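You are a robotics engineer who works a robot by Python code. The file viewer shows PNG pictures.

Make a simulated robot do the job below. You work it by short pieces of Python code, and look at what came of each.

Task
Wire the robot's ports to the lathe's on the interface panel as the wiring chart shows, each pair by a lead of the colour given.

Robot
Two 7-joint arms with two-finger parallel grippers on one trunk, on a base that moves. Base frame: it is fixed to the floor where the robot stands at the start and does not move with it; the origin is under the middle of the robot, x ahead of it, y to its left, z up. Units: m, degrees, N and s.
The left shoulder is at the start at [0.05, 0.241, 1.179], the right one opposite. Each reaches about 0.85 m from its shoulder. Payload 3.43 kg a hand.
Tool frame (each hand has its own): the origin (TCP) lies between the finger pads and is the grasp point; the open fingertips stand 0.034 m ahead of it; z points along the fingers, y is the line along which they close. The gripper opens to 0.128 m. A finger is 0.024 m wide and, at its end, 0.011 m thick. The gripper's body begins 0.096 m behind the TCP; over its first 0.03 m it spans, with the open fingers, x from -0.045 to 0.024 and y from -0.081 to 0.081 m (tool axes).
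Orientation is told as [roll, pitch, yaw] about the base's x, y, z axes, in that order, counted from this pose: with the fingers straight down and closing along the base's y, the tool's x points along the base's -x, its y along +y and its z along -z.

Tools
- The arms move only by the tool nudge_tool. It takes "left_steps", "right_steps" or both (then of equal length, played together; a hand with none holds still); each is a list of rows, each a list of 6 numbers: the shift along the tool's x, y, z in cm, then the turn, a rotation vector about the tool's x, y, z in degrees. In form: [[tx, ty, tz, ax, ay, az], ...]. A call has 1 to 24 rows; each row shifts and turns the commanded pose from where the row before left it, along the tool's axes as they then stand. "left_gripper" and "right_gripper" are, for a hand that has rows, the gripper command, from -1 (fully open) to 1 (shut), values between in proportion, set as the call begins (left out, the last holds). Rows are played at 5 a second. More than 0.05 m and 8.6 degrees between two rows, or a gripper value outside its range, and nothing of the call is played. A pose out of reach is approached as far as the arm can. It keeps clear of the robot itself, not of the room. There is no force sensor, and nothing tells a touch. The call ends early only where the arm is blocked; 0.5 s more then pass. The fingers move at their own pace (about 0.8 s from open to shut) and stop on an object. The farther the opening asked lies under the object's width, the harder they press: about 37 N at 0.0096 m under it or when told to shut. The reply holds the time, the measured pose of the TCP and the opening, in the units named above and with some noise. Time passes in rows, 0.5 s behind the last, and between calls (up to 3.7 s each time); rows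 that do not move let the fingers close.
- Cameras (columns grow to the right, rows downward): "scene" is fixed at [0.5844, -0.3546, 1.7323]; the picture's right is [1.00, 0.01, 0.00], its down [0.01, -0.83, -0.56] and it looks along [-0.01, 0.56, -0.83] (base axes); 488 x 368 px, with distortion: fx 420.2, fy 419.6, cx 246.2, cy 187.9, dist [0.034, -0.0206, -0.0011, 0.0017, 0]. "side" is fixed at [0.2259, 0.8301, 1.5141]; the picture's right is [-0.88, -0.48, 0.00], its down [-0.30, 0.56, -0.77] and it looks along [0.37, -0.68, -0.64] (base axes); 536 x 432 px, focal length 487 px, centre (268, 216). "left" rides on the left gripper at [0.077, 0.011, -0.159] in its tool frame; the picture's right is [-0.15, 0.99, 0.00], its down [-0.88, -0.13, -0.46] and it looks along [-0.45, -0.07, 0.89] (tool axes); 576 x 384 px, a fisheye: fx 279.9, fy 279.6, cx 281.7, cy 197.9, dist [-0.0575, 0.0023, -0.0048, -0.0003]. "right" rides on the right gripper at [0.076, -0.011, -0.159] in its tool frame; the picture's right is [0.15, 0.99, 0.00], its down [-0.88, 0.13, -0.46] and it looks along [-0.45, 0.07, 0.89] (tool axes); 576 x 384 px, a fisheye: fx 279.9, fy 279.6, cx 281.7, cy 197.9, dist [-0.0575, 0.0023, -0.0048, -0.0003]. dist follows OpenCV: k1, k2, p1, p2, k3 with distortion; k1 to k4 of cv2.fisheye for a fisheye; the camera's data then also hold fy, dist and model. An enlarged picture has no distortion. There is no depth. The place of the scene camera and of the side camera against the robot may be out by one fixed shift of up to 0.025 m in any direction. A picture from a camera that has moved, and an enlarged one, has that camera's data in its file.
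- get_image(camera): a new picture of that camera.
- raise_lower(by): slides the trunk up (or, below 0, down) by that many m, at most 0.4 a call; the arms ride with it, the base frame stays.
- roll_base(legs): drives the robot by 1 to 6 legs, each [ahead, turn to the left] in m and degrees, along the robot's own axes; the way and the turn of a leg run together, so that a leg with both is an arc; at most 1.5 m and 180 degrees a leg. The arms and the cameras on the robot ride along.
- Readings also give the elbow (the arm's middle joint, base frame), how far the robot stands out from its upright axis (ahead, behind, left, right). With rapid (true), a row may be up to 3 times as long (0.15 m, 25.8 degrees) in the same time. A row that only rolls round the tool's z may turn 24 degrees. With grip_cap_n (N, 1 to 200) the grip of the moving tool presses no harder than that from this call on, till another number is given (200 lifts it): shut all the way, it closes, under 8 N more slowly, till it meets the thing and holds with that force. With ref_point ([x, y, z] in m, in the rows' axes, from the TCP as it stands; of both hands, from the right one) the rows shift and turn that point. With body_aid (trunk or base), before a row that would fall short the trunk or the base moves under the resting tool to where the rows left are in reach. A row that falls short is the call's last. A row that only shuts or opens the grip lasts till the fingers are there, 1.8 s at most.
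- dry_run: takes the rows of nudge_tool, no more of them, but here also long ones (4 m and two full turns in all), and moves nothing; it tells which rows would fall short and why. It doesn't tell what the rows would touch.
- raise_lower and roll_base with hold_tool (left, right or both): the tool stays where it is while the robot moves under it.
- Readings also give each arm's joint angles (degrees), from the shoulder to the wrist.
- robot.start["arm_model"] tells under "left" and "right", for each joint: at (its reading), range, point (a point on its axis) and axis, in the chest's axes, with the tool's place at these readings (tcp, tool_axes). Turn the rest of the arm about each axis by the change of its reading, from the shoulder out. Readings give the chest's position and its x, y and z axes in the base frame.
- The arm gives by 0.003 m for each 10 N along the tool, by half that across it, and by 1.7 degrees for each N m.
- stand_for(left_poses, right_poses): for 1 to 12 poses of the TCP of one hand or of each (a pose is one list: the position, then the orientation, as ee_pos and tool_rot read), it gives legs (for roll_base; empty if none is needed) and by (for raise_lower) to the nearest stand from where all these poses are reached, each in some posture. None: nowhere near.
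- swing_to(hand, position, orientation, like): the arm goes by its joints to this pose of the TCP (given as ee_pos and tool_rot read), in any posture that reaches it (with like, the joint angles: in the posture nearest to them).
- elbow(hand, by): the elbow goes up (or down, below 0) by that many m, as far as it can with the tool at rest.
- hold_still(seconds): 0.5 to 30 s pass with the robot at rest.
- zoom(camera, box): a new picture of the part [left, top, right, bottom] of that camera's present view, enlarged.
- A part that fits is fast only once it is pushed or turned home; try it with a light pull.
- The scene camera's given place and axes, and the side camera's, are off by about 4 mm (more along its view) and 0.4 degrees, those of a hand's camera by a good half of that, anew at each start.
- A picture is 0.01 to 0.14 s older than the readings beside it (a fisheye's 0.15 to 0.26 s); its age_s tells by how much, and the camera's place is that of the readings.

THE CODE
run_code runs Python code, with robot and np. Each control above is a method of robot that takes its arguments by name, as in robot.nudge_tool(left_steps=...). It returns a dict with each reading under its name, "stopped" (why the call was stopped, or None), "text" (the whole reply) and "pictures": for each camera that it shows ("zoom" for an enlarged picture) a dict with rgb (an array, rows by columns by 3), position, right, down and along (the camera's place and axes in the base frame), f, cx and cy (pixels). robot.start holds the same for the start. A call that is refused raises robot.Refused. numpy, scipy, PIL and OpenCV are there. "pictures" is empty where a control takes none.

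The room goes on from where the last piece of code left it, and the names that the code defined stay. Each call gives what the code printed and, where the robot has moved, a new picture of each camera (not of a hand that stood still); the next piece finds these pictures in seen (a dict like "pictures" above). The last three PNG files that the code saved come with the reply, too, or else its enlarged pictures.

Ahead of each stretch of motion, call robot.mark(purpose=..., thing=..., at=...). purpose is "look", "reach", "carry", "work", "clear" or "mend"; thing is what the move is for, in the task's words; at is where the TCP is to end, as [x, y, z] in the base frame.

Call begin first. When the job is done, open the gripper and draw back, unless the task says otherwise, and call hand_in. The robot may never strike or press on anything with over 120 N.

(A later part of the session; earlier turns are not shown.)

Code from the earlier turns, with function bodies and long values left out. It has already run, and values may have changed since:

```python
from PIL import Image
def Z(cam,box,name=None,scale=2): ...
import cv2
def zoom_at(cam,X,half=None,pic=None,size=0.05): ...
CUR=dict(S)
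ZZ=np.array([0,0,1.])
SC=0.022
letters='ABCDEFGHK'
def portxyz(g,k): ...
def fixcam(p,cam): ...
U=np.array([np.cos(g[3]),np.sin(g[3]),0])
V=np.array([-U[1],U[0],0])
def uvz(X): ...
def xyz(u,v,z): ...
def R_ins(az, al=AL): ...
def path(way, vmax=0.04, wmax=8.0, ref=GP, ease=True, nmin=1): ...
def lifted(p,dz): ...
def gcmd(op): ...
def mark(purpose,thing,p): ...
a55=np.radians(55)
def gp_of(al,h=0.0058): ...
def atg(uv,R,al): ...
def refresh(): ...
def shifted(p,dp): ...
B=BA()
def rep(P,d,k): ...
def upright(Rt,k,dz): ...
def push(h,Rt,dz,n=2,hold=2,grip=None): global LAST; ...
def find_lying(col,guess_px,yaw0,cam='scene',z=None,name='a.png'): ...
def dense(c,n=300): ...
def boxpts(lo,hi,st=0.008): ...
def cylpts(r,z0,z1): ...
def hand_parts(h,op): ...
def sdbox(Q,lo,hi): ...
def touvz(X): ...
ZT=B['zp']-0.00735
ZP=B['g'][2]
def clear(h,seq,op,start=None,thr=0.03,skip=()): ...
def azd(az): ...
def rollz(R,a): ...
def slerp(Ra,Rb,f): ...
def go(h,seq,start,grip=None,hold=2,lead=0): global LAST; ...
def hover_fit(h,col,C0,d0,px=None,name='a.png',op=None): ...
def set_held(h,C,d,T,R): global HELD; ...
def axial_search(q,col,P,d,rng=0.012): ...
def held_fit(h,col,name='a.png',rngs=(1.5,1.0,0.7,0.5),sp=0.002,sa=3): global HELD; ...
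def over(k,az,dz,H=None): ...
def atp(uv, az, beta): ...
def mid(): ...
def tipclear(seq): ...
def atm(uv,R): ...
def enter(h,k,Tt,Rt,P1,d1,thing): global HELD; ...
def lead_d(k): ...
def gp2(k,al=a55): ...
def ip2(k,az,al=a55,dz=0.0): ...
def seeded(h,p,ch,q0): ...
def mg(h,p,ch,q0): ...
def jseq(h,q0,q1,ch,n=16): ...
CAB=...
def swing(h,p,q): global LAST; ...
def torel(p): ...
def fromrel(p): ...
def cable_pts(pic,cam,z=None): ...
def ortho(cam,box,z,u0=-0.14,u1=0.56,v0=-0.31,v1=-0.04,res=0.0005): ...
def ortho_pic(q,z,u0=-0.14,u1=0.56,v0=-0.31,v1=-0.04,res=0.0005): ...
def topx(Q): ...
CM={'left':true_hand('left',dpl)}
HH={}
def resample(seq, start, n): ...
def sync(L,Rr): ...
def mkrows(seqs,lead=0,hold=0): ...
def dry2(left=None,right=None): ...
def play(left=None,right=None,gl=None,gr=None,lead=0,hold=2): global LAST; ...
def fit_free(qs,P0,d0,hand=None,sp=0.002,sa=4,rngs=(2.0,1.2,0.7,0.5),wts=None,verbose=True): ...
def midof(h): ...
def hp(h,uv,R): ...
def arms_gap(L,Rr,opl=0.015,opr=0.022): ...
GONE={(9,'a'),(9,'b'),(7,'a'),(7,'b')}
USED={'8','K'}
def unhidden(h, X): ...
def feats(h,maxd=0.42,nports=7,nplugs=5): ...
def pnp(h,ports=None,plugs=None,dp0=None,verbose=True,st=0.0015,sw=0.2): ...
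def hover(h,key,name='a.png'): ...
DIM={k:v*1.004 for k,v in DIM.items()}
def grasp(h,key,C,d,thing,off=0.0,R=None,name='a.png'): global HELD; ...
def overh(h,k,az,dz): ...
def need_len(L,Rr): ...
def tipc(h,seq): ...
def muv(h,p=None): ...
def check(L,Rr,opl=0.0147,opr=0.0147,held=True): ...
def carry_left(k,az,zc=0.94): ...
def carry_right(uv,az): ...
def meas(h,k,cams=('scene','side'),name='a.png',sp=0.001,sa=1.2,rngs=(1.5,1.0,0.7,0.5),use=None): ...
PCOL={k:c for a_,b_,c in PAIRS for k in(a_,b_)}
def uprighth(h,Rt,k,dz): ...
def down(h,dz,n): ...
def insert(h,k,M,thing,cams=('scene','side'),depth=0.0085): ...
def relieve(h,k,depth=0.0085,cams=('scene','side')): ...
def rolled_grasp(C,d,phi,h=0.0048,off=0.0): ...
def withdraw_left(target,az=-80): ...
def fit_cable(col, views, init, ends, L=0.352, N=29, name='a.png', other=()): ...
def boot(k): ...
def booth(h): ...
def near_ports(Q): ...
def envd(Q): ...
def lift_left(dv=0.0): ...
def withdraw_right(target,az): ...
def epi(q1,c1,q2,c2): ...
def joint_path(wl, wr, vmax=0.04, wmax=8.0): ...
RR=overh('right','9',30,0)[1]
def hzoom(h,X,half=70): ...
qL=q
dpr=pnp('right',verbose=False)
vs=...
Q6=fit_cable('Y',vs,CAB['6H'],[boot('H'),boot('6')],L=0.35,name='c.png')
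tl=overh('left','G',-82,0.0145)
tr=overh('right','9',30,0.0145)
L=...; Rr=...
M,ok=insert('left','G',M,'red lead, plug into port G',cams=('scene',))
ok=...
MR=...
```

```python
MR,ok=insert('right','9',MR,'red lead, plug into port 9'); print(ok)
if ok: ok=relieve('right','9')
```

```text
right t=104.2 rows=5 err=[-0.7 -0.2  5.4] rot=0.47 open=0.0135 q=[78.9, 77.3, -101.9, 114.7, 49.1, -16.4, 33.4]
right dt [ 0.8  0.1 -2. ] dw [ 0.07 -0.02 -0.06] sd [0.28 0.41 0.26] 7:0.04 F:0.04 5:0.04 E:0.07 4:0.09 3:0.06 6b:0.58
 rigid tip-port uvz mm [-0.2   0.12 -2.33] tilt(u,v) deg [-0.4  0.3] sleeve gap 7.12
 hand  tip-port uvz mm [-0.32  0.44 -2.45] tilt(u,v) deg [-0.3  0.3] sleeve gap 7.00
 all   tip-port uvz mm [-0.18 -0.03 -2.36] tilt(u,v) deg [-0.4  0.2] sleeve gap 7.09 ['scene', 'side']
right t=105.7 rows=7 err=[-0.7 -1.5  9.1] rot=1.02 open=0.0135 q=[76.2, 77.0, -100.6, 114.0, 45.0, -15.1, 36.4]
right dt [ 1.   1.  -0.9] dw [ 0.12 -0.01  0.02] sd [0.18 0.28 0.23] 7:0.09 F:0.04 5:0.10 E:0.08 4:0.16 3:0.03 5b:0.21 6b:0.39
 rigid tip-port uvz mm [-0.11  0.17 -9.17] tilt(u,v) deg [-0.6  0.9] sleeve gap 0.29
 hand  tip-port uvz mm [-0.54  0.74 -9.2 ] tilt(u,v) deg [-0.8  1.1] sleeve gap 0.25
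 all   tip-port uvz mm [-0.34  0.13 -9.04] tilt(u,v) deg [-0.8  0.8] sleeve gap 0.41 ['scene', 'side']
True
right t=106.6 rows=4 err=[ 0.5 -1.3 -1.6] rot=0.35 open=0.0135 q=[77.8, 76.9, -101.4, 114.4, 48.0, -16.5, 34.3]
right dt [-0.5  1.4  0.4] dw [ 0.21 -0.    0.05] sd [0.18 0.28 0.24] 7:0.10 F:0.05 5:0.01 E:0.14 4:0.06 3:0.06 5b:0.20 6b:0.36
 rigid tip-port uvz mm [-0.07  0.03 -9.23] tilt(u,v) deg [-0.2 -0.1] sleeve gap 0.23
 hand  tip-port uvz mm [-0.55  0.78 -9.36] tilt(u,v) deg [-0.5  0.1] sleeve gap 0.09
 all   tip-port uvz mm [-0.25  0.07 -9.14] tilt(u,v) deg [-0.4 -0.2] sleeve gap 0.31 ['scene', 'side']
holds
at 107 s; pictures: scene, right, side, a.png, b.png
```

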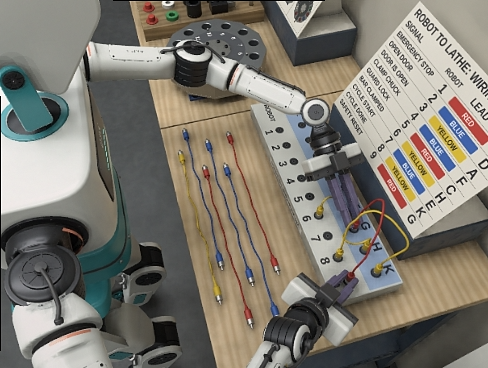

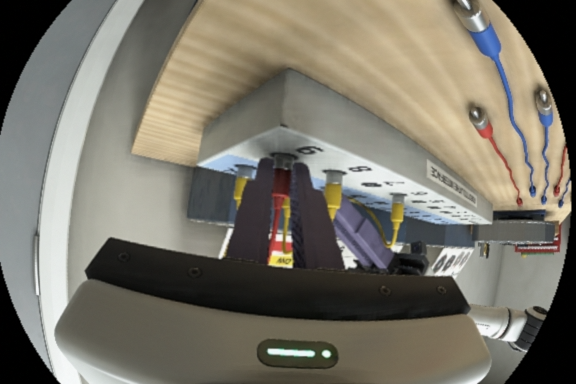

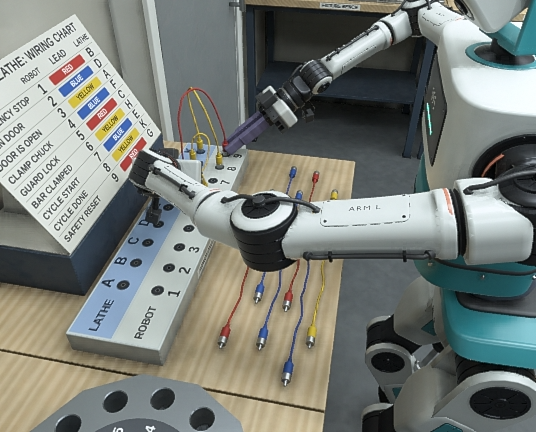

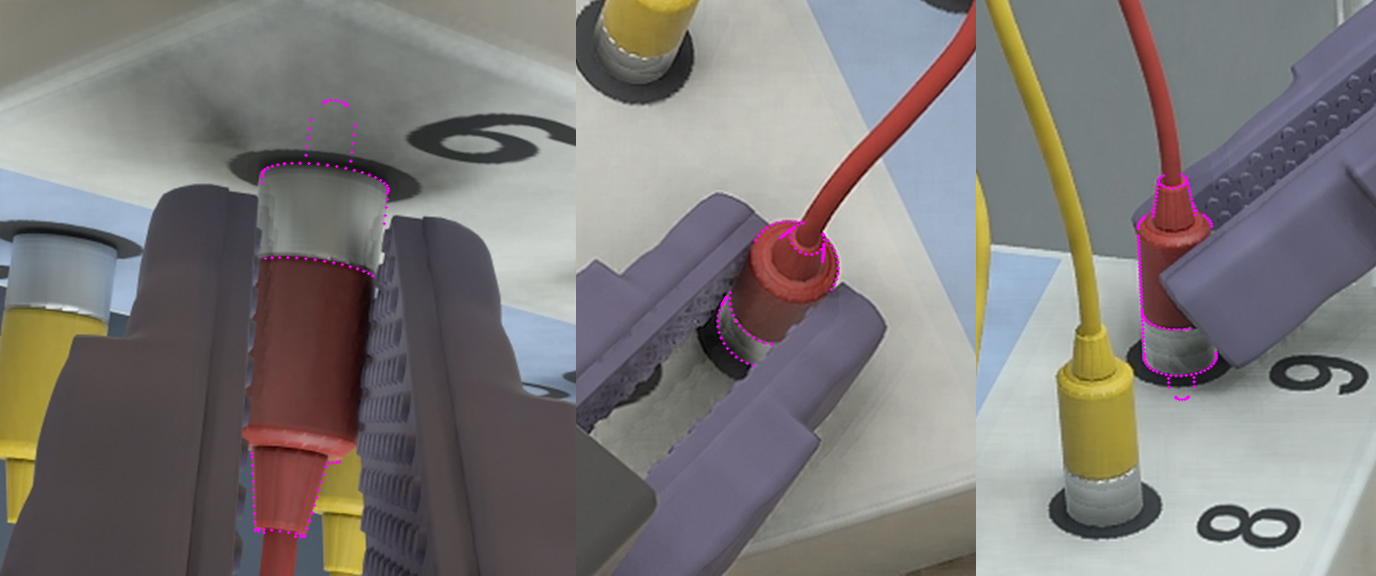

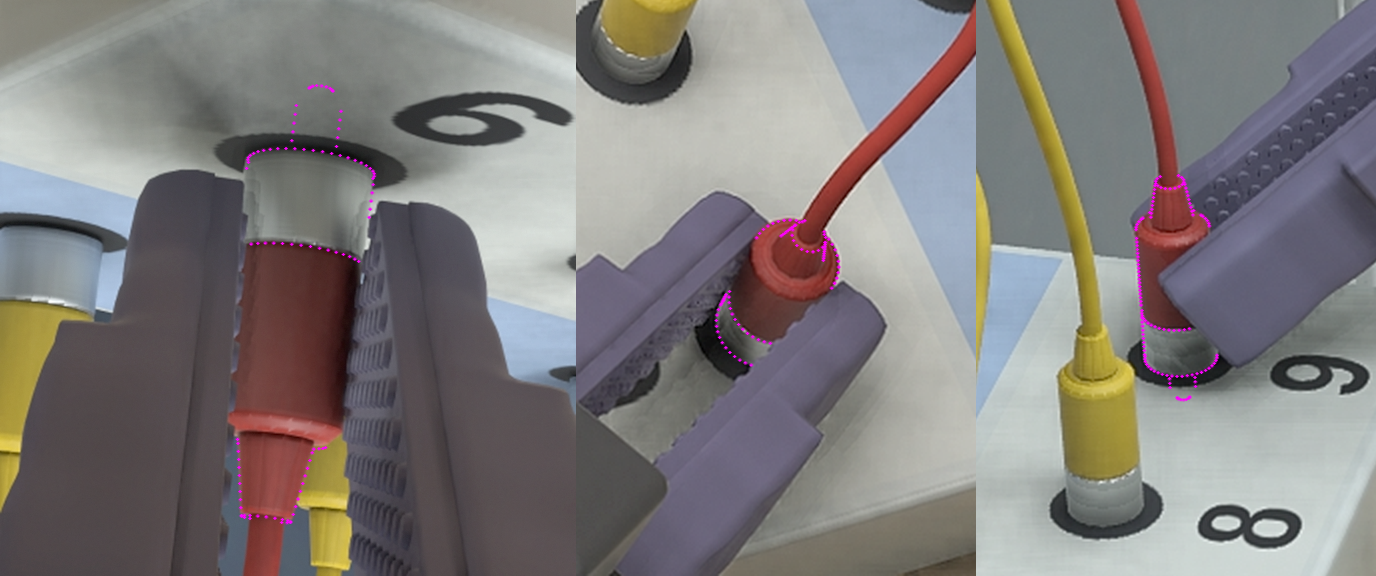

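```python
CAB['9G']=np.array([(0.449,0,0.925),(0.452,0.005,0.98),(0.44,0.025,1.04),(0.40,0.05,1.075),(0.355,0.07,1.06),(0.337,0.072,1.0),(0.337,0.064,0.925)])
def withdraw_left(target,az=-82,back=0.024,upz=0.03):
    T,R=CM['left']; l=azd(az); w1=(T+back*l+upz*ZZ,R); u0,v0,z0=uvz(w1[0]+R@gp_of(a55)); u1,v1,z1=uvz(target[0]+target[1]@gp_of(a55))
    s1=path([CM['left'],w1],vmax=0.02,ease=False)
    way=[w1,atg((min(u0-0.07,u0+0.45*(u1-u0)),v0+0.08*(v1-v0),0.975),slerp(R,target[1],.12),a55),atg((u0+0.9*(u1-u0) if u0-u1>0.1 else u1-0.02,v0+0.75*(v1-v0),0.945),slerp(R,target[1],.7),a55),(target[0]+0.025*ZZ,slerp(R,target[1],.97)),target]
    return s1+path(way,ref=gp_of(a55),wmax=8.3)
def wait_pose(key,beta=-3,dz=0.05):
    d=lead_d(key); R=R_ins(np.degrees(np.arctan2(d@U,-d@V)),np.radians(beta)); return B['P'][key]+dz*ZZ-R@gp_of(a55),R
def withdraw_right(target,az):
    T,R=CM['right']; l=azd(az); w1=(T+0.028*l+0.016*ZZ,R); u0,v0,z0=uvz(w1[0]+R@gp_of(a55)); u1,v1,z1=uvz(target[0]+target[1]@gp_of(a55))
    s1=path([CM['right'],w1],vmax=0.02,ease=False)
    way=[w1,atg((u0+0.4*(u1-u0),min(v0-0.04,v0+0.5*(v1-v0)),0.935),slerp(R,target[1],.45),a55),target]
    return s1+path(way,ref=gp_of(a55),wmax=8.3)
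ga=gp2((5,'a')); L=withdraw_left(lifted(ga,0.022)); Rr=withdraw_right(wait_pose((5,'b')),30); check(L,Rr,0.024,0.024,held=False)
```

```text
rows 17 14 every row is in reach
 L fing-table 24mm@16, fing-panel 11mm@0, fing-plugs 4mm@0, fing-6H -2mm@2, fing-9G 12mm@0 (of 17) 
 R fing-panel 9mm@0, fing-plugs 4mm@0, fing-9G 14mm@0 (of 14) 
 gap [120, 142, 163, 202, 239, 269, 288, 304, 318, 323, 302, 275, 219, 175, 146, 130, 127]
at 107 s; pictures: scene, side
```

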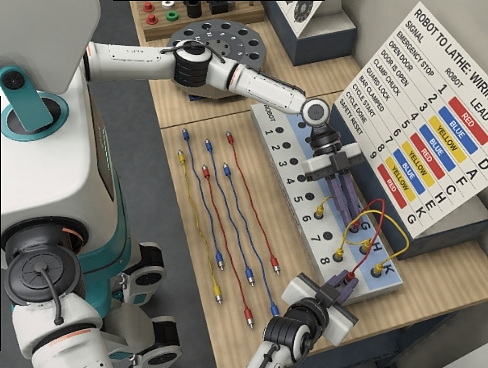

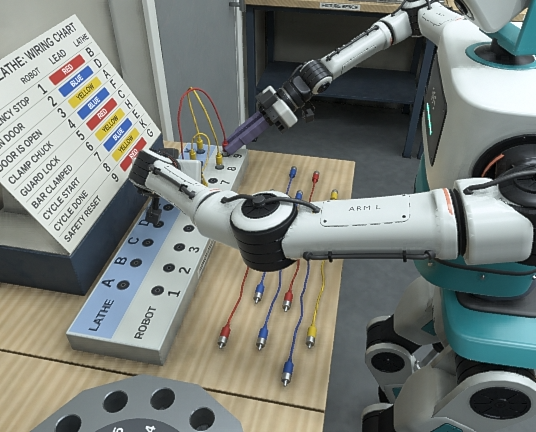

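```python
import inspect
names=['withdraw_left','withdraw_right','lifted','gp2','wait_pose','check','play','mark','hover','grasp','lift_left','path','joint_path','hp','muv','overh','meas','insert','relieve','clear','gcmd','gp_of']
refresh()
Image.fromarray(CUR['scene']['rgb']).resize((1464,1104),Image.LANCZOS).save('a.png')
Image.fromarray(CUR['side']['rgb']).resize((1340,1080),Image.LANCZOS).save('b.png')
print(CAB.keys(), USED, GONE)
for k in CAB: print(k, np.array([uvz(p) for p in CAB[k][::max(1,len(CAB[k])//14)]]).round(3) if abs(CAB[k][0][1])>0 else '')
```

```text
dict_keys(['8K', '6H', '9G']) {'H', 'G', '8', '9', '6', 'K'} {(9, 'b'), (7, 'b'), (9, 'a'), (8, 'b'), (7, 'a'), (8, 'a')}
8K [[ 0.33  -0.394  0.925]
 [ 0.326 -0.397  0.95 ]
 [ 0.321 -0.4    0.974]
 [ 0.316 -0.402  0.999]
 [ 0.309 -0.4    1.022]
 [ 0.3   -0.397  1.045]
 [ 0.289 -0.385  1.063]
 [ 0.28  -0.362  1.067]
 [ 0.275 -0.339  1.06 ]
 [ 0.271 -0.32   1.045]
 [ 0.269 -0.311  1.023]
 [ 0.271 -0.312  0.998]
 [ 0.277 -0.315  0.974]
 [ 0.282 -0.319  0.95 ]
 [ 0.285 -0.322  0.925]]
6H [[ 0.268 -0.375  0.925]
 [ 0.278 -0.371  0.946]
 [ 0.3   -0.376  0.956]
 [ 0.309 -0.392  0.942]
 [ 0.306 -0.405  0.921]
 [ 0.299 -0.411  0.898]
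 [ 0.281 -0.424  0.892]
 [ 0.262 -0.44   0.89 ]
 [ 0.242 -0.453  0.889]
 [ 0.233 -0.473  0.9  ]
 [ 0.235 -0.49   0.918]
 [ 0.245 -0.501  0.937]
 [ 0.265 -0.504  0.95 ]
 [ 0.289 -0.503  0.948]
 [ 0.297 -0.502  0.925]]
9G
at 107 s; pictures: a.png, b.png
```

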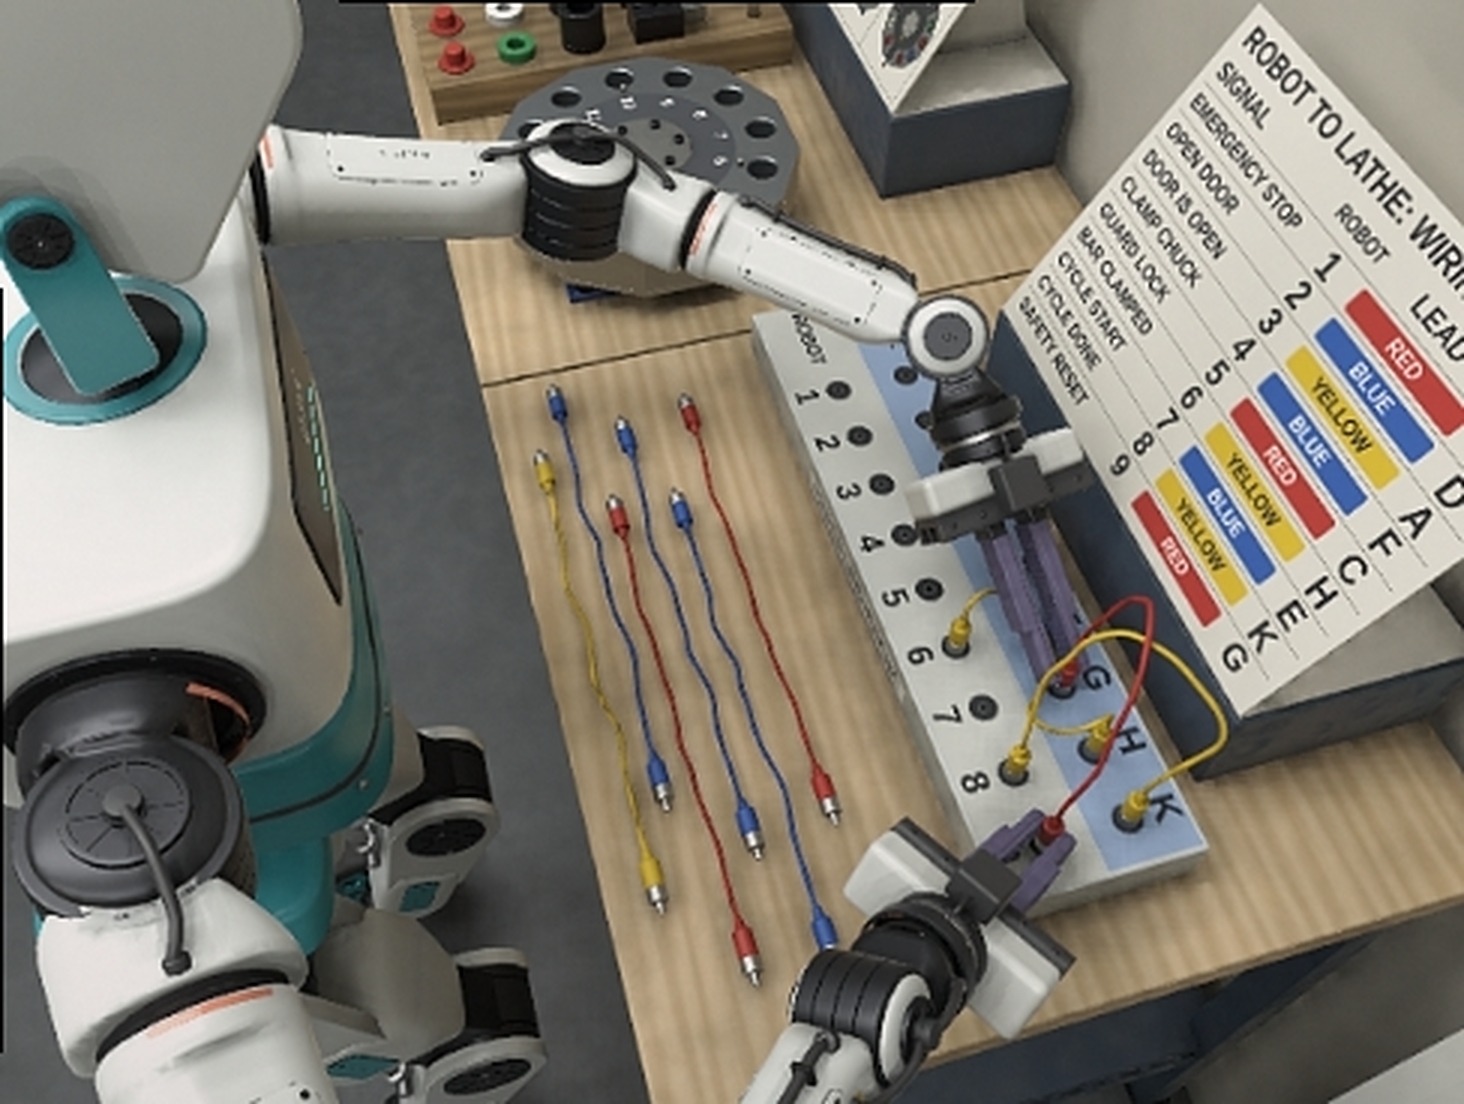

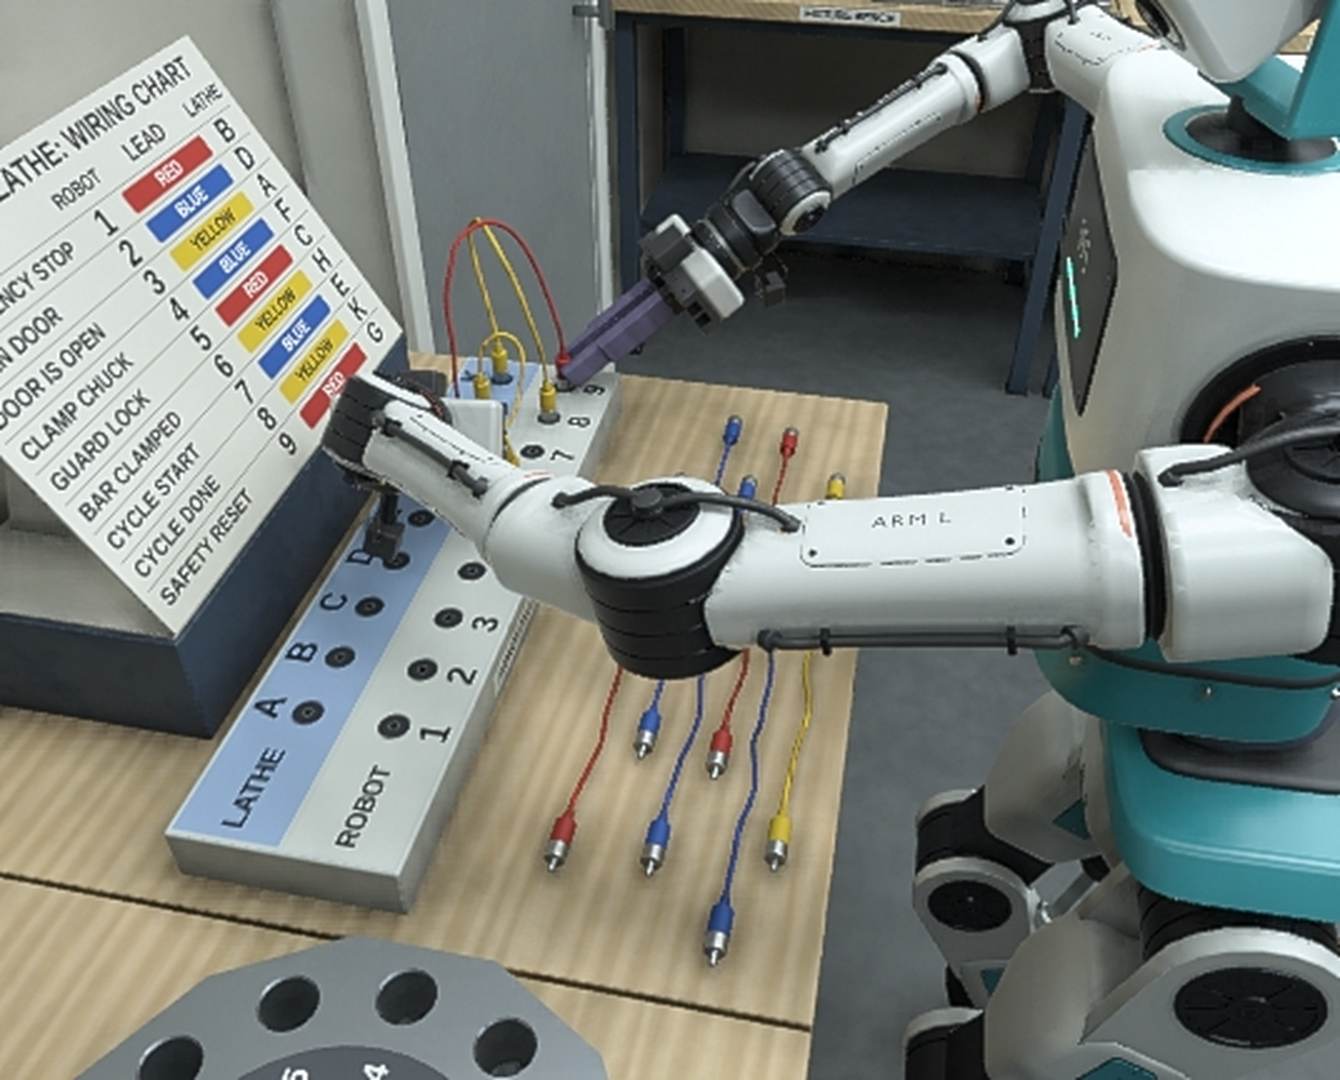

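```python
print(CAB['6H'][::2].round(3))
ga=gp2((5,'a'))
for upz,back in((0.03,0.024),(0.045,0.024),(0.045,0.015),(0.05,0.01)):
    L=withdraw_left(lifted(ga,0.022),upz=upz,back=back)
    print(upz,back,clear('left',L,0.023,CM['left']))
Rr=withdraw_right(wait_pose((5,'b')),30)
L=withdraw_left(lifted(ga,0.022),upz=0.045,back=0.02)
check(L,Rr,0.023,0.024,held=False)
```

```text
[[0.393 0.064 0.925]
 [0.4   0.056 0.946]
 [0.402 0.034 0.956]
 [0.39  0.02  0.942]
 [0.376 0.019 0.921]
 [0.368 0.024 0.898]
 [0.35  0.038 0.892]
 [0.329 0.051 0.89 ]
 [0.311 0.066 0.889]
 [0.29  0.069 0.9  ]
 [0.274 0.063 0.918]
 [0.266 0.05  0.937]
 [0.269 0.029 0.95 ]
 [0.277 0.007 0.948]
 [0.281 0.    0.925]]
Traceback (most recent call last):
  File "code100", line 5, in <module>
    print(upz,back,clear('left',L,0.023,CM['left']))
                   ~~~~~^^^^^^^^^^^^^^^^^^^^^^^^^^^
  File "code43", line 34, in clear
    for en,d in envd(touvz(T+pts@R.T)).items():
                ~~~~^^^^^^^^^^^^^^^^^^
  File "code84", line 7, in envd
    pp=np.array([uvz(portxyz(B['g'],k)) for k in USED]); rr=np.hypot(Q[:,None,0]-pp[:,0],Q[:,None,1]-pp[:,1]).min(1)-0.0075
                     ~~~~~~~^^^^^^^^^^
  File "code9", line 19, in portxyz
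    i,j=(names.index(k),0) if k in names else (letters.index(k),1)
                                               ~~~~~~~~~~~~~^^^
ValueError: substring not found
at 107 s; pictures: none, as the robot has not moved
```

```python
print(repr(letters))
names='123456789'
for k in names+letters: print(k, uvz(portxyz(B['g'],k)).round(4), end='; ')
print()
for upz,back in((0.03,0.024),(0.045,0.024),(0.045,0.015),(0.05,0.01)):
    L=withdraw_left(lifted(ga,0.022),upz=upz,back=back)
    print(upz,back,clear('left',L,0.023,CM['left']))
Rr=withdraw_right(wait_pose((5,'b')),30)
L=withdraw_left(lifted(ga,0.022),upz=0.045,back=0.02)
check(L,Rr,0.023,0.024,held=False)
```

```text
'ABCDEFGHK'
1 [0.     0.     0.8836]; 2 [0.0561 0.     0.8836]; 3 [0.1123 0.     0.8836]; 4 [ 0.1684 -0.      0.8836]; 5 [ 0.2246 -0.      0.8836]; 6 [0.2807 0.     0.8836]; 7 [ 0.3369 -0.      0.8836]; 8 [ 0.393  -0.      0.8836]; 9 [ 0.4492 -0.      0.8836]; A [-0.      0.0643  0.8836]; B [0.0561 0.0643 0.8836]; C [0.1123 0.0643 0.8836]; D [0.1684 0.0643 0.8836]; E [0.2246 0.0643 0.8836]; F [0.2807 0.0643 0.8836]; G [0.3369 0.0643 0.8836]; H [0.393  0.0643 0.8836]; K [0.4492 0.0643 0.8836]; 
0.03 0.024 fing-table 24mm@16, fing-panel 11mm@0, fing-plugs 4mm@0, fing-6H -1mm@3, fing-9G 11mm@0 (of 17)
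0.045 0.024 fing-table 24mm@16, fing-panel 11mm@0, fing-plugs 4mm@0, fing-6H -1mm@0, fing-9G 10mm@0 (of 17)
0.045 0.015 fing-table 24mm@17, fing-panel 11mm@0, fing-plugs 4mm@0, fing-6H -2mm@4, fing-9G 9mm@1 (of 18)
0.05 0.01 fing-table 24mm@17, fing-panel 11mm@0, fing-plugs 4mm@0, fing-6H -1mm@0, fing-9G 8mm@2 (of 18)
rows 17 14 every row is in reach
 L fing-table 24mm@16, fing-panel 11mm@0, fing-plugs 4mm@0, fing-6H -1mm@1, fing-9G 10mm@0 (of 17) 
 R fing-panel 9mm@0, fing-plugs 4mm@0, fing-9G 14mm@0 (of 14) 
 gap [116, 134, 145, 172, 214, 252, 278, 297, 313, 327, 307, 281, 227, 179, 148, 130, 127]
at 107 s; pictures: scene, side
```

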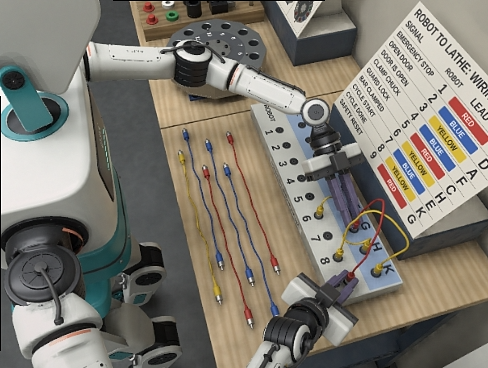

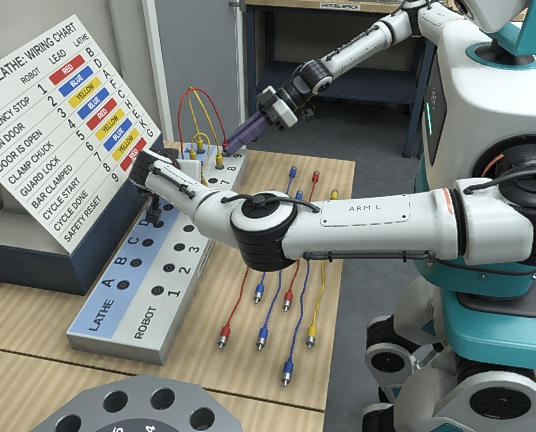

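```python
mark('clear','red lead 9-G',L[-1])
play(L,Rr,gl=gcmd(0.023),gr=gcmd(0.024),lead=1)
C,C1,d1=hover('left',(5,'a'))
```

```text
left t=111.2 rows=20 err=[-1.2 -1.4  1.8] rot=0.26 open=0.0234 q=[108.9, -2.8, -127.5, 94.0, 107.0, -87.4, -5.5]
right t=111.2 rows=20 err=[-1.6 -0.8  2. ] rot=0.33 open=0.0246 q=[101.4, 60.5, -106.9, 119.2, 89.6, -83.7, -31.9]
left dt [0.7 0.9 0.5] dw [-0.02 -0.04 -0.28] sd [0.16 0.17 0.21] 3:0.03 2:0.04 1:0.02 C:0.09 B:0.05 D:0.13 A:0.03 4a:0.16 6a:0.04 1a:0.10 2a:0.10
plug moved: on plane [ 0.  -0.1  0. ] free [ 0.2  0.1 -0.1] yaw -0.0 pitch -0.5 | hand - cmd [-0.6 -0.5  2.2]
at 111 s; pictures: scene, right, left, side, a.png
```

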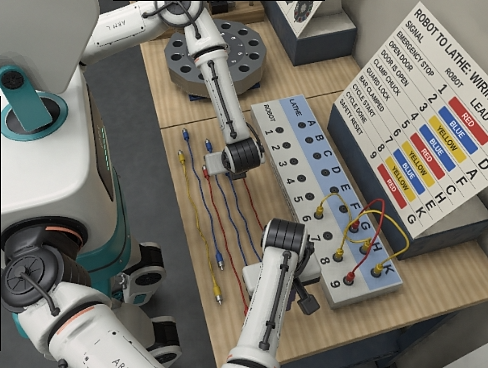

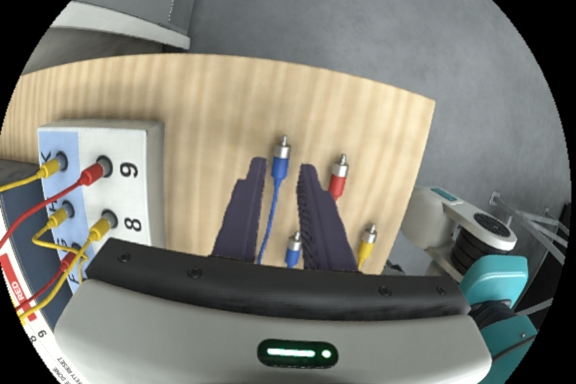

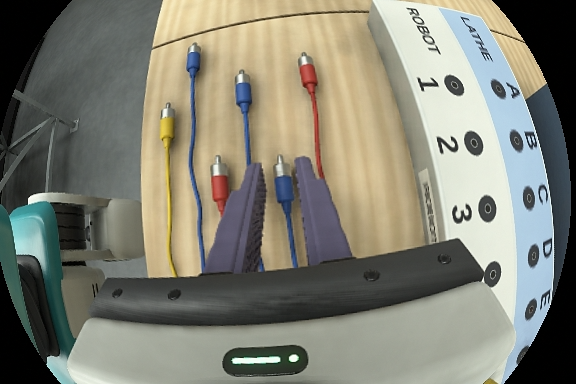

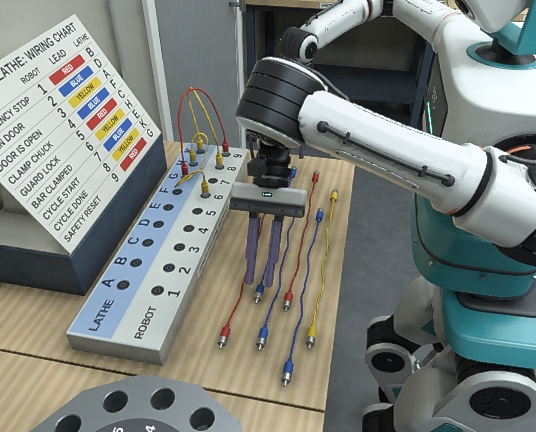

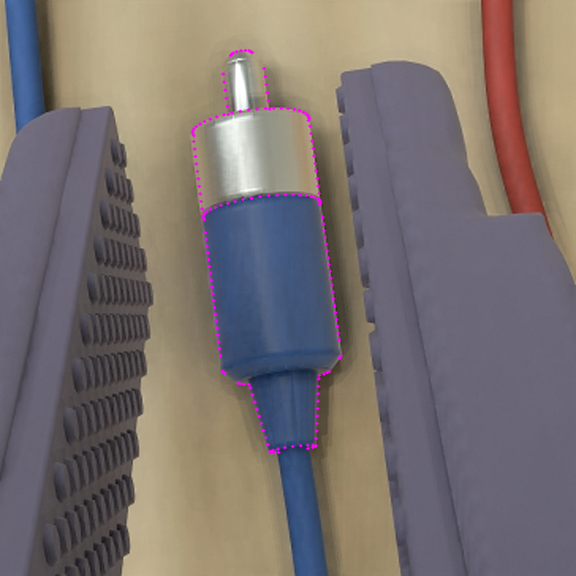

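```python
Xc_=xyz(0.33,0.04,0.91)
vs=[fixcam(zoom_at(c,Xc_,size=0.10),c) for c in('scene','side')]
Q6=fit_cable(PCOL['6'],vs,CAB['6H'],[boot('H'),boot('6')],L=0.35,name='b.png')
print(Q6.round(3)); print(near_ports(Q6))
Image.fromarray(np.hstack([cv2.resize(q['rgb'],(int(q['rgb'].shape[1]*800/q['rgb'].shape[0]),800)) for q in vs])).save('a.png')
```

```text
[[0.393 0.064 0.925]
 [0.395 0.064 0.937]
 [0.399 0.06  0.949]
 [0.402 0.052 0.958]
 [0.403 0.04  0.961]
 [0.399 0.029 0.957]
 [0.393 0.023 0.95 ]
 [0.385 0.021 0.94 ]
 [0.377 0.022 0.93 ]
 [0.37  0.024 0.921]
 [0.362 0.028 0.911]
 [0.355 0.033 0.902]
 [0.347 0.039 0.895]
 [0.339 0.047 0.89 ]
 [0.33  0.055 0.887]
 [0.32  0.063 0.886]
 [0.309 0.068 0.887]
 [0.297 0.07  0.889]
 [0.285 0.069 0.894]
 [0.276 0.066 0.901]
 [0.268 0.06  0.909]
 [0.264 0.053 0.919]
 [0.262 0.045 0.928]
 [0.264 0.037 0.937]
 [0.267 0.027 0.944]
 [0.272 0.017 0.949]
 [0.278 0.006 0.947]
 [0.281 0.    0.938]
 [0.281 0.    0.925]]
{'7': [20, 31, 21], 'E': [39, -11, 35], 'F': [-1, 3, 15]}
at 111 s; pictures: b.png
```

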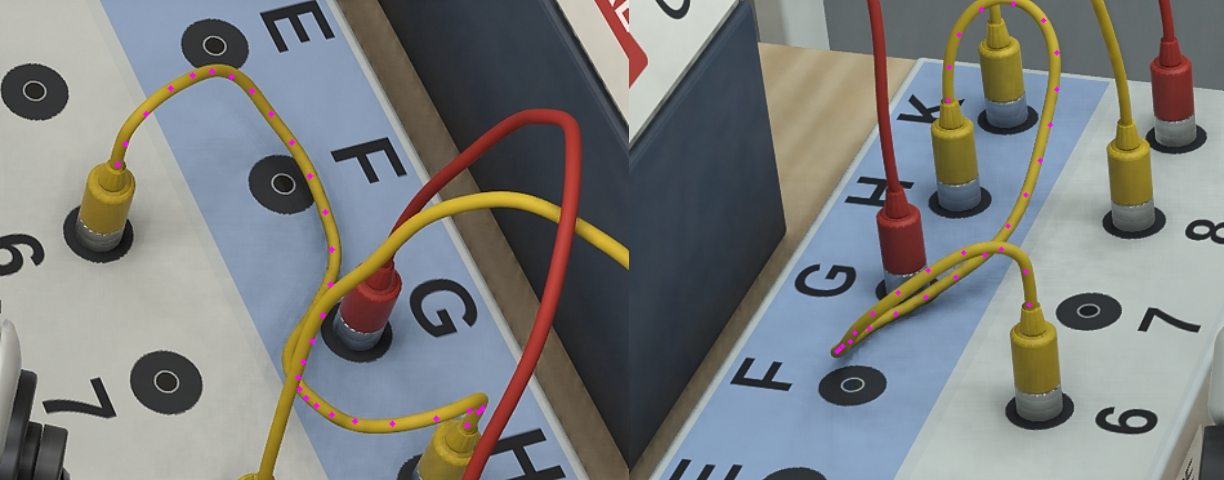

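```python
CAB['6H']=Q6
grasp('left',(5,'a'),C,d1,'blue lead for 4-F')
gb=gp2((5,'b'))
L=lift_left(0.0); Rr=path([CM['right'],lifted(gb,0.022)],ref=gp_of(a55))
check(L,Rr,0.0147,0.024,held='left')
```

```text
fing-table 2mm@2 (of 3)
left t=112.4 rows=3 err=[-0.9 -0.7  0.7] rot=0.20 open=0.0234 q=[105.7, -3.5, -128.7, 92.5, 104.8, -86.2, -4.8]
t 113.2 opening 0.0138 None
n [78] med res 0.067
held: planned [10.7  0.  42.5] [0.819 0.    0.574] seen [10.3 -0.1 41.5] [ 0.815 -0.004  0.58 ] h 6.6 sA 23.2 alpha 54.6
rows 7 6 every row is in reach
 L fing-table 5mm@0 (of 7) {'table': 14}
 R fing-table 24mm@5 (of 6) 
 gap [126, 116, 104, 110, 118, 125, 132]
at 113 s; pictures: scene, left, side, a.png
```

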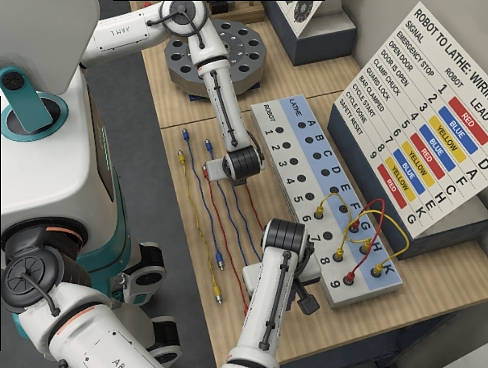

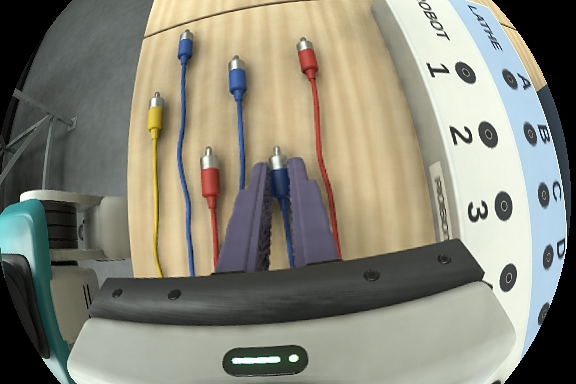

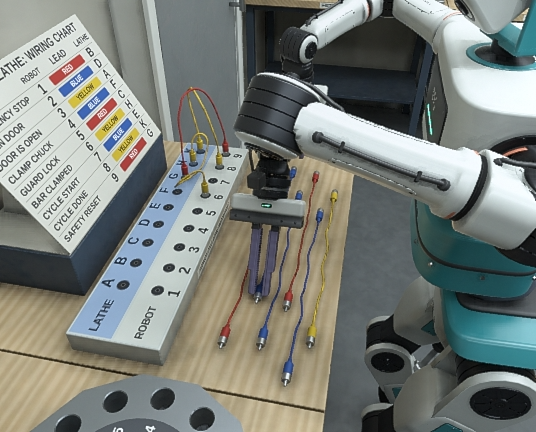

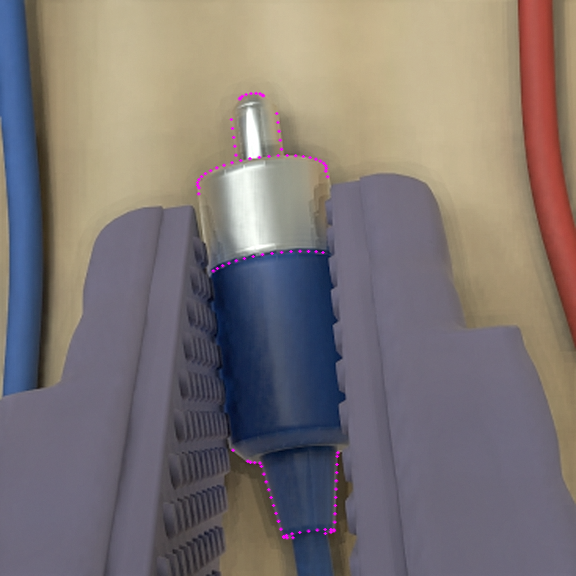

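```python
mark('reach','blue lead for 4-F',Rr[-1])
play(L,Rr)
C,C1,d1=hover('right',(5,'b'))
```

```text
left t=115.1 rows=9 err=[-0.8 -0.3  1. ] rot=0.30 open=0.0137 q=[109.0, 32.1, -119.4, 114.5, 98.9, -61.6, -13.5]
right t=115.1 rows=9 err=[-0.6 -0.3  2. ] rot=0.39 open=0.0246 q=[97.3, 31.7, -115.8, 112.0, 81.2, -101.7, -9.8]
right dt [0. 0. 0.] dw [0. 0. 0.] sd [1.5 1.5 1.5] 
plug moved: on plane [1.7 0.7 0. ] free [1.5 0.9 0.6] yaw -2.2 pitch -0.3 | hand - cmd [-0.6 -0.3  2. ]
at 115 s; pictures: scene, right, left, side, a.png
```

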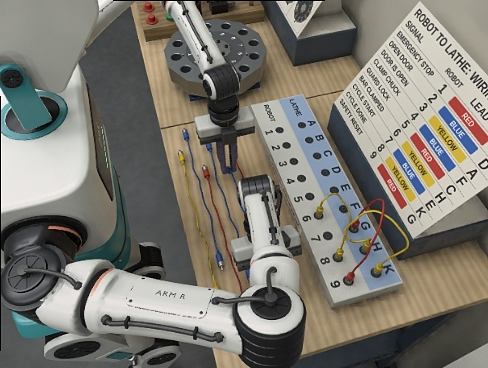

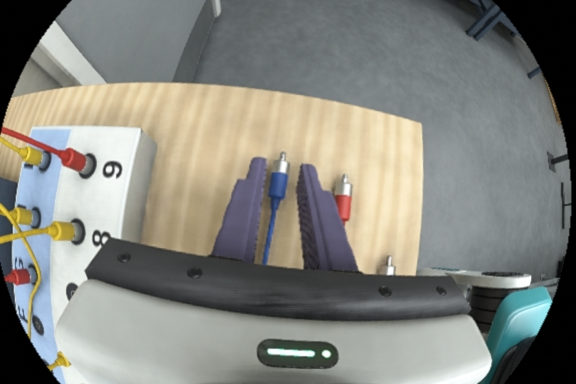

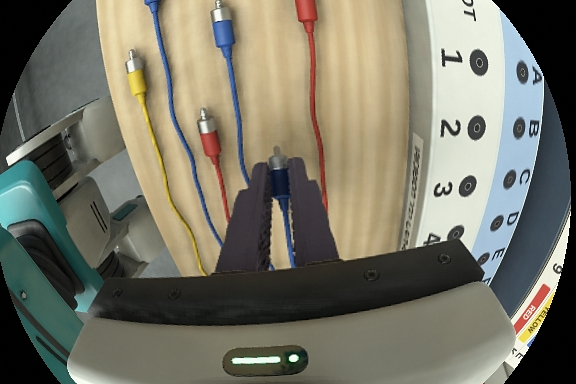

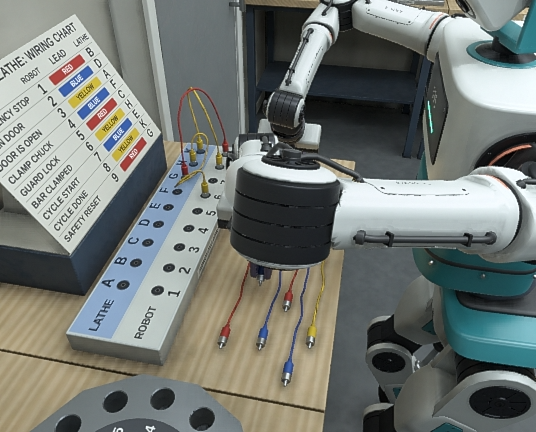

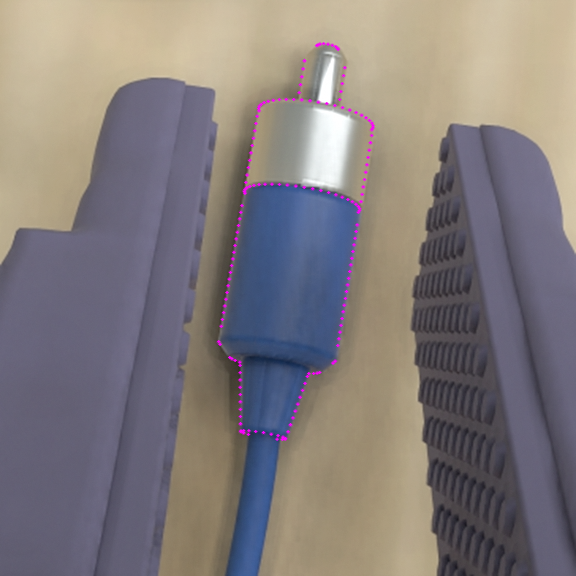

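```python
grasp('right',(5,'b'),C,d1,'blue lead for 4-F')
print(muv('left'),muv('right'),DIM,SC)
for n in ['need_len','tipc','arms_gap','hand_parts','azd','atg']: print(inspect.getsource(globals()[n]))
```

```text
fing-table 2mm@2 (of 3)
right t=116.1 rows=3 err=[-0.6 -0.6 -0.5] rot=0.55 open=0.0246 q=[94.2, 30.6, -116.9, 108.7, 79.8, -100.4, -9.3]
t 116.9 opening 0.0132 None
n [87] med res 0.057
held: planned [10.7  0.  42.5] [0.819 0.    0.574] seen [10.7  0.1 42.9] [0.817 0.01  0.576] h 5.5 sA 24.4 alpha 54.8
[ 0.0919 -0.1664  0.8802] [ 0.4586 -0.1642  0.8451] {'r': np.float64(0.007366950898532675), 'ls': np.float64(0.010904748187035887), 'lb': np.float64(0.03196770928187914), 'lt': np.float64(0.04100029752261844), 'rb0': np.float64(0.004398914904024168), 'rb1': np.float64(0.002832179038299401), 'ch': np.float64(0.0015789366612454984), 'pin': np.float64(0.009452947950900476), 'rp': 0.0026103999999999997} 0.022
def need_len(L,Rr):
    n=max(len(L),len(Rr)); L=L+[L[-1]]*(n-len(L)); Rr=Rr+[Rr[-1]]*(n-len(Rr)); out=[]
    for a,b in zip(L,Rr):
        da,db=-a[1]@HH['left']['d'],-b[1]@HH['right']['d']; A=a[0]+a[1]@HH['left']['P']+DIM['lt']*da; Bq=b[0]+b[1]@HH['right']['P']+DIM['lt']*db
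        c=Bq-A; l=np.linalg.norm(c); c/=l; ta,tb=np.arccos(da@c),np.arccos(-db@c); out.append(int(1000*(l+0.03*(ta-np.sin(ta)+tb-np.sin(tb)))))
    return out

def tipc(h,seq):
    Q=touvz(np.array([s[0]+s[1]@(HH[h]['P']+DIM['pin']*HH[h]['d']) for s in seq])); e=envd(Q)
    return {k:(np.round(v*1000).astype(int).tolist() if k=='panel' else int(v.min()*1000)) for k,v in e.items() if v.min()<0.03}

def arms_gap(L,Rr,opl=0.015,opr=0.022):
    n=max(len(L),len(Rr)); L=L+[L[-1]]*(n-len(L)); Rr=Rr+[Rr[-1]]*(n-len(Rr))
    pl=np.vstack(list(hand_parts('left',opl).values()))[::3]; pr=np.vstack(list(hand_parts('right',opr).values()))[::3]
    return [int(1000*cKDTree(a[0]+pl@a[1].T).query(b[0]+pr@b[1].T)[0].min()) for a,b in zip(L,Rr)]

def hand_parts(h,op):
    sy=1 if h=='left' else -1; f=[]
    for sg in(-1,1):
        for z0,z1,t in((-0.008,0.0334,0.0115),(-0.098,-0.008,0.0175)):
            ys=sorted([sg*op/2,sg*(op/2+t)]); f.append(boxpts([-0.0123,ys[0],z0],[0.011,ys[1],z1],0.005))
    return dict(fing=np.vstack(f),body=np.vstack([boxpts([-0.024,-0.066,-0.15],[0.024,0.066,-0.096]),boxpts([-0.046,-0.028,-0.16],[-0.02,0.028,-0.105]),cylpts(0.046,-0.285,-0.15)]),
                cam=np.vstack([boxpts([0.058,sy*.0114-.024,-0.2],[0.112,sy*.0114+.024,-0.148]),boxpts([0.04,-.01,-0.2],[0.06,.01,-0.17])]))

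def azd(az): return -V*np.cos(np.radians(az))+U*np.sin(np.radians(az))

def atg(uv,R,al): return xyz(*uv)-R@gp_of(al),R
at 117 s; pictures: scene, right, side, a.png
```

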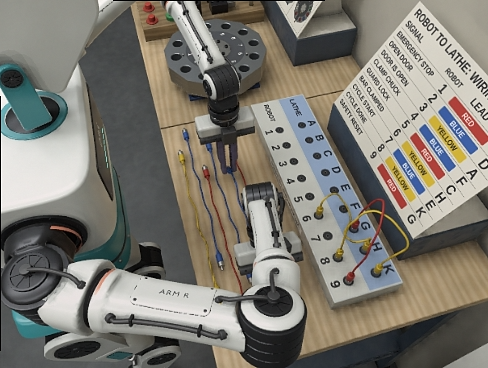

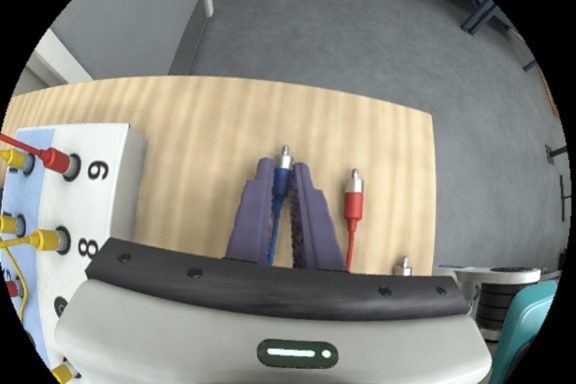

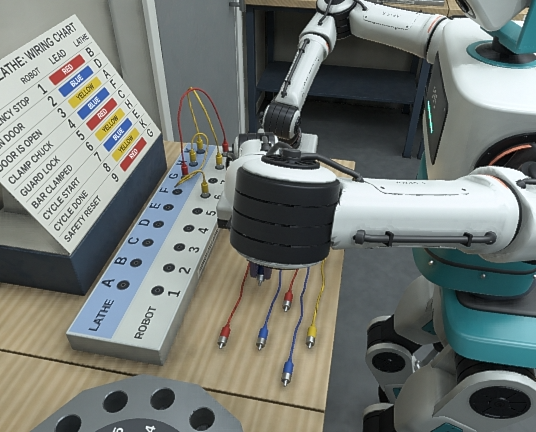

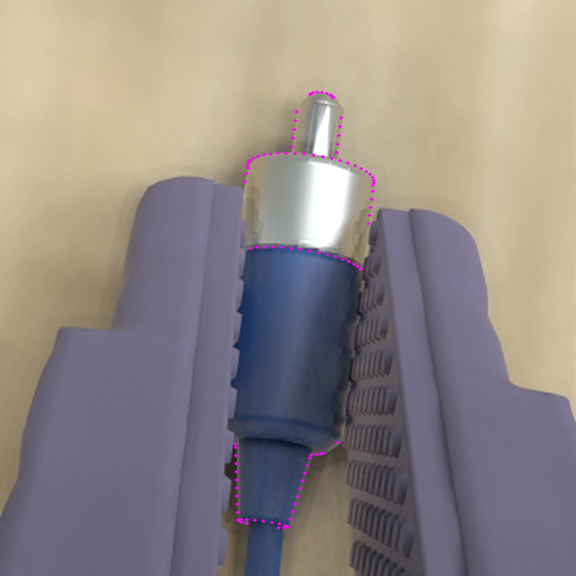

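```python
from scipy.optimize import minimize
import time
NS=24; LC=0.35; DS=LC/NS
def expm_b(r):
    th=np.linalg.norm(r,axis=-1)[...,None,None]+1e-12; K=np.zeros(r.shape[:-1]+(3,3))
    K[...,0,1]=-r[...,2];K[...,0,2]=r[...,1];K[...,1,0]=r[...,2];K[...,1,2]=-r[...,0];K[...,2,0]=-r[...,1];K[...,2,1]=r[...,0]
    return np.eye(3)+np.sin(th)/th*K+(1-np.cos(th))/th**2*K@K
def rod_fk(x,A,RA):
    # x: (b,NS+1,3) joint rotation vectors; frame z = tangent
    E=expm_b(x); R=np.broadcast_to(RA,(len(x),3,3)); P=[np.broadcast_to(A,(len(x),3))]
    for i in range(NS):
        R=R@E[:,i]; P.append(P[-1]+DS*R[:,:,2])
    return np.stack(P,1),R@E[:,NS]
WJ=np.ones(NS+1); WJ[0]=WJ[-1]=2.0
def floor_z(P): 
    ins=1/(1+np.exp(np.clip(-(P[...,1]+0.05)/0.003,-50,50))); return ZT+0.002+(ZP-ZT)*ins
def rod_solve(x0,A,RA,Bq,RB,Lg,gj,obst=None,it=80):
    n=x0.size; cache={}
    def ev(x):
        key=x.tobytes()
        if key not in cache:
            X=np.vstack([x,x+1e-6*np.eye(n)]).reshape(n+1,NS+1,3); P,Re=rod_fk(X,A,RA)
            E=0.5*((X**2)*np.array([1,1,gj])*WJ[:,None]).sum((1,2))+DS*DS/Lg**3*P[:,1:-1,2].sum(1)+2e3*(np.minimum(P[:,:,2]-floor_z(P),0)**2).sum(1)
            if obst is not None:
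                Pm=np.concatenate([P,(P[:,1:]+P[:,:-1])/2],1); dd=obst.query(Pm.reshape(-1,3))[0].reshape(n+1,-1); E=E+5e2*(np.minimum(dd-0.008,0)**2).sum(1)
            D=RB.T@Re; c=np.c_[(P[:,-1]-Bq)*20,(D[:,2,1]-D[:,1,2])/2,(D[:,0,2]-D[:,2,0])/2,(D[:,1,0]-D[:,0,1])/2]
            cache.clear(); cache[key]=(E[0],(E[1:]-E[0])/1e-6,c[0],((c[1:]-c[0])/1e-6).T,P[0])
        return cache[key]
    r=minimize(lambda x:ev(x)[0],x0.ravel(),jac=lambda x:ev(x)[1],constraints=[dict(type='eq',fun=lambda x:ev(x)[2],jac=lambda x:ev(x)[3])],method='SLSQP',options=dict(maxiter=it,ftol=1e-7))
    return r.x.reshape(-1,3),ev(r.x)[4],r.fun
M3=np.array([U,V,ZZ])
def plug_frames(a,b,Hl,Hr):
    # cable end frames (uvz axes) from two hand poses
    out=[]
    for (T,R),H,sg in((a,Hl,-1),(b,Hr,1)):
        d=M3@R@H['d']; y=M3@R[:,1]; t=sg*d; y=y*sg; y=y-t*(y@t); y/=np.linalg.norm(y)
        out+= [uvz(T+R@(H['P']-DIM['lt']*H['d'])),np.array([np.cross(y,t),y,t]).T]
    return out
def rod_run(Ls,Rs,Lg,gj,x0=None,Hl=None,Hr=None,obst=None):
    Hl=Hl or HH['left']; Hr=Hr or HH['right']; n=max(len(Ls),len(Rs)); Ls=Ls+[Ls[-1]]*(n-len(Ls)); Rs=Rs+[Rs[-1]]*(n-len(Rs))
    x=np.random.RandomState(0).randn(NS+1,3)*0.02 if x0 is None else x0; out=[]
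    for a,b in zip(Ls,Rs):
        x,P,E=rod_solve(x,*plug_frames(a,b,Hl,Hr),Lg,gj,obst); out.append(P)
    return x,out
fr=plug_frames(CM['left'],CM['right'],HH['left'],HH['right']); print([np.round(f_,3) for f_ in fr])
print(CAB['9G'].round(3)[::2])
```

```text
[array([ 0.106, -0.166,  0.892]), array([[-0.649,  0.009,  0.761],
       [-0.004, -1.   ,  0.008],
       [ 0.761,  0.003,  0.649]]), array([ 0.44 , -0.163,  0.845]), array([[ 0.003, -0.043,  0.999],
       [-0.   , -0.999, -0.043],
       [ 1.   ,  0.   , -0.003]])]
[[0.449 0.    0.925]
 [0.44  0.025 1.04 ]
 [0.355 0.07  1.06 ]
 [0.337 0.064 0.925]]
at 117 s; pictures: none, as the robot has not moved
```

```python
import matplotlib
```

```text
Traceback (most recent call last):
  File "code108", line 1, in <module>
    import matplotlib
ModuleNotFoundError: No module named 'matplotlib'
at 117 s; pictures: none, as the robot has not moved
```

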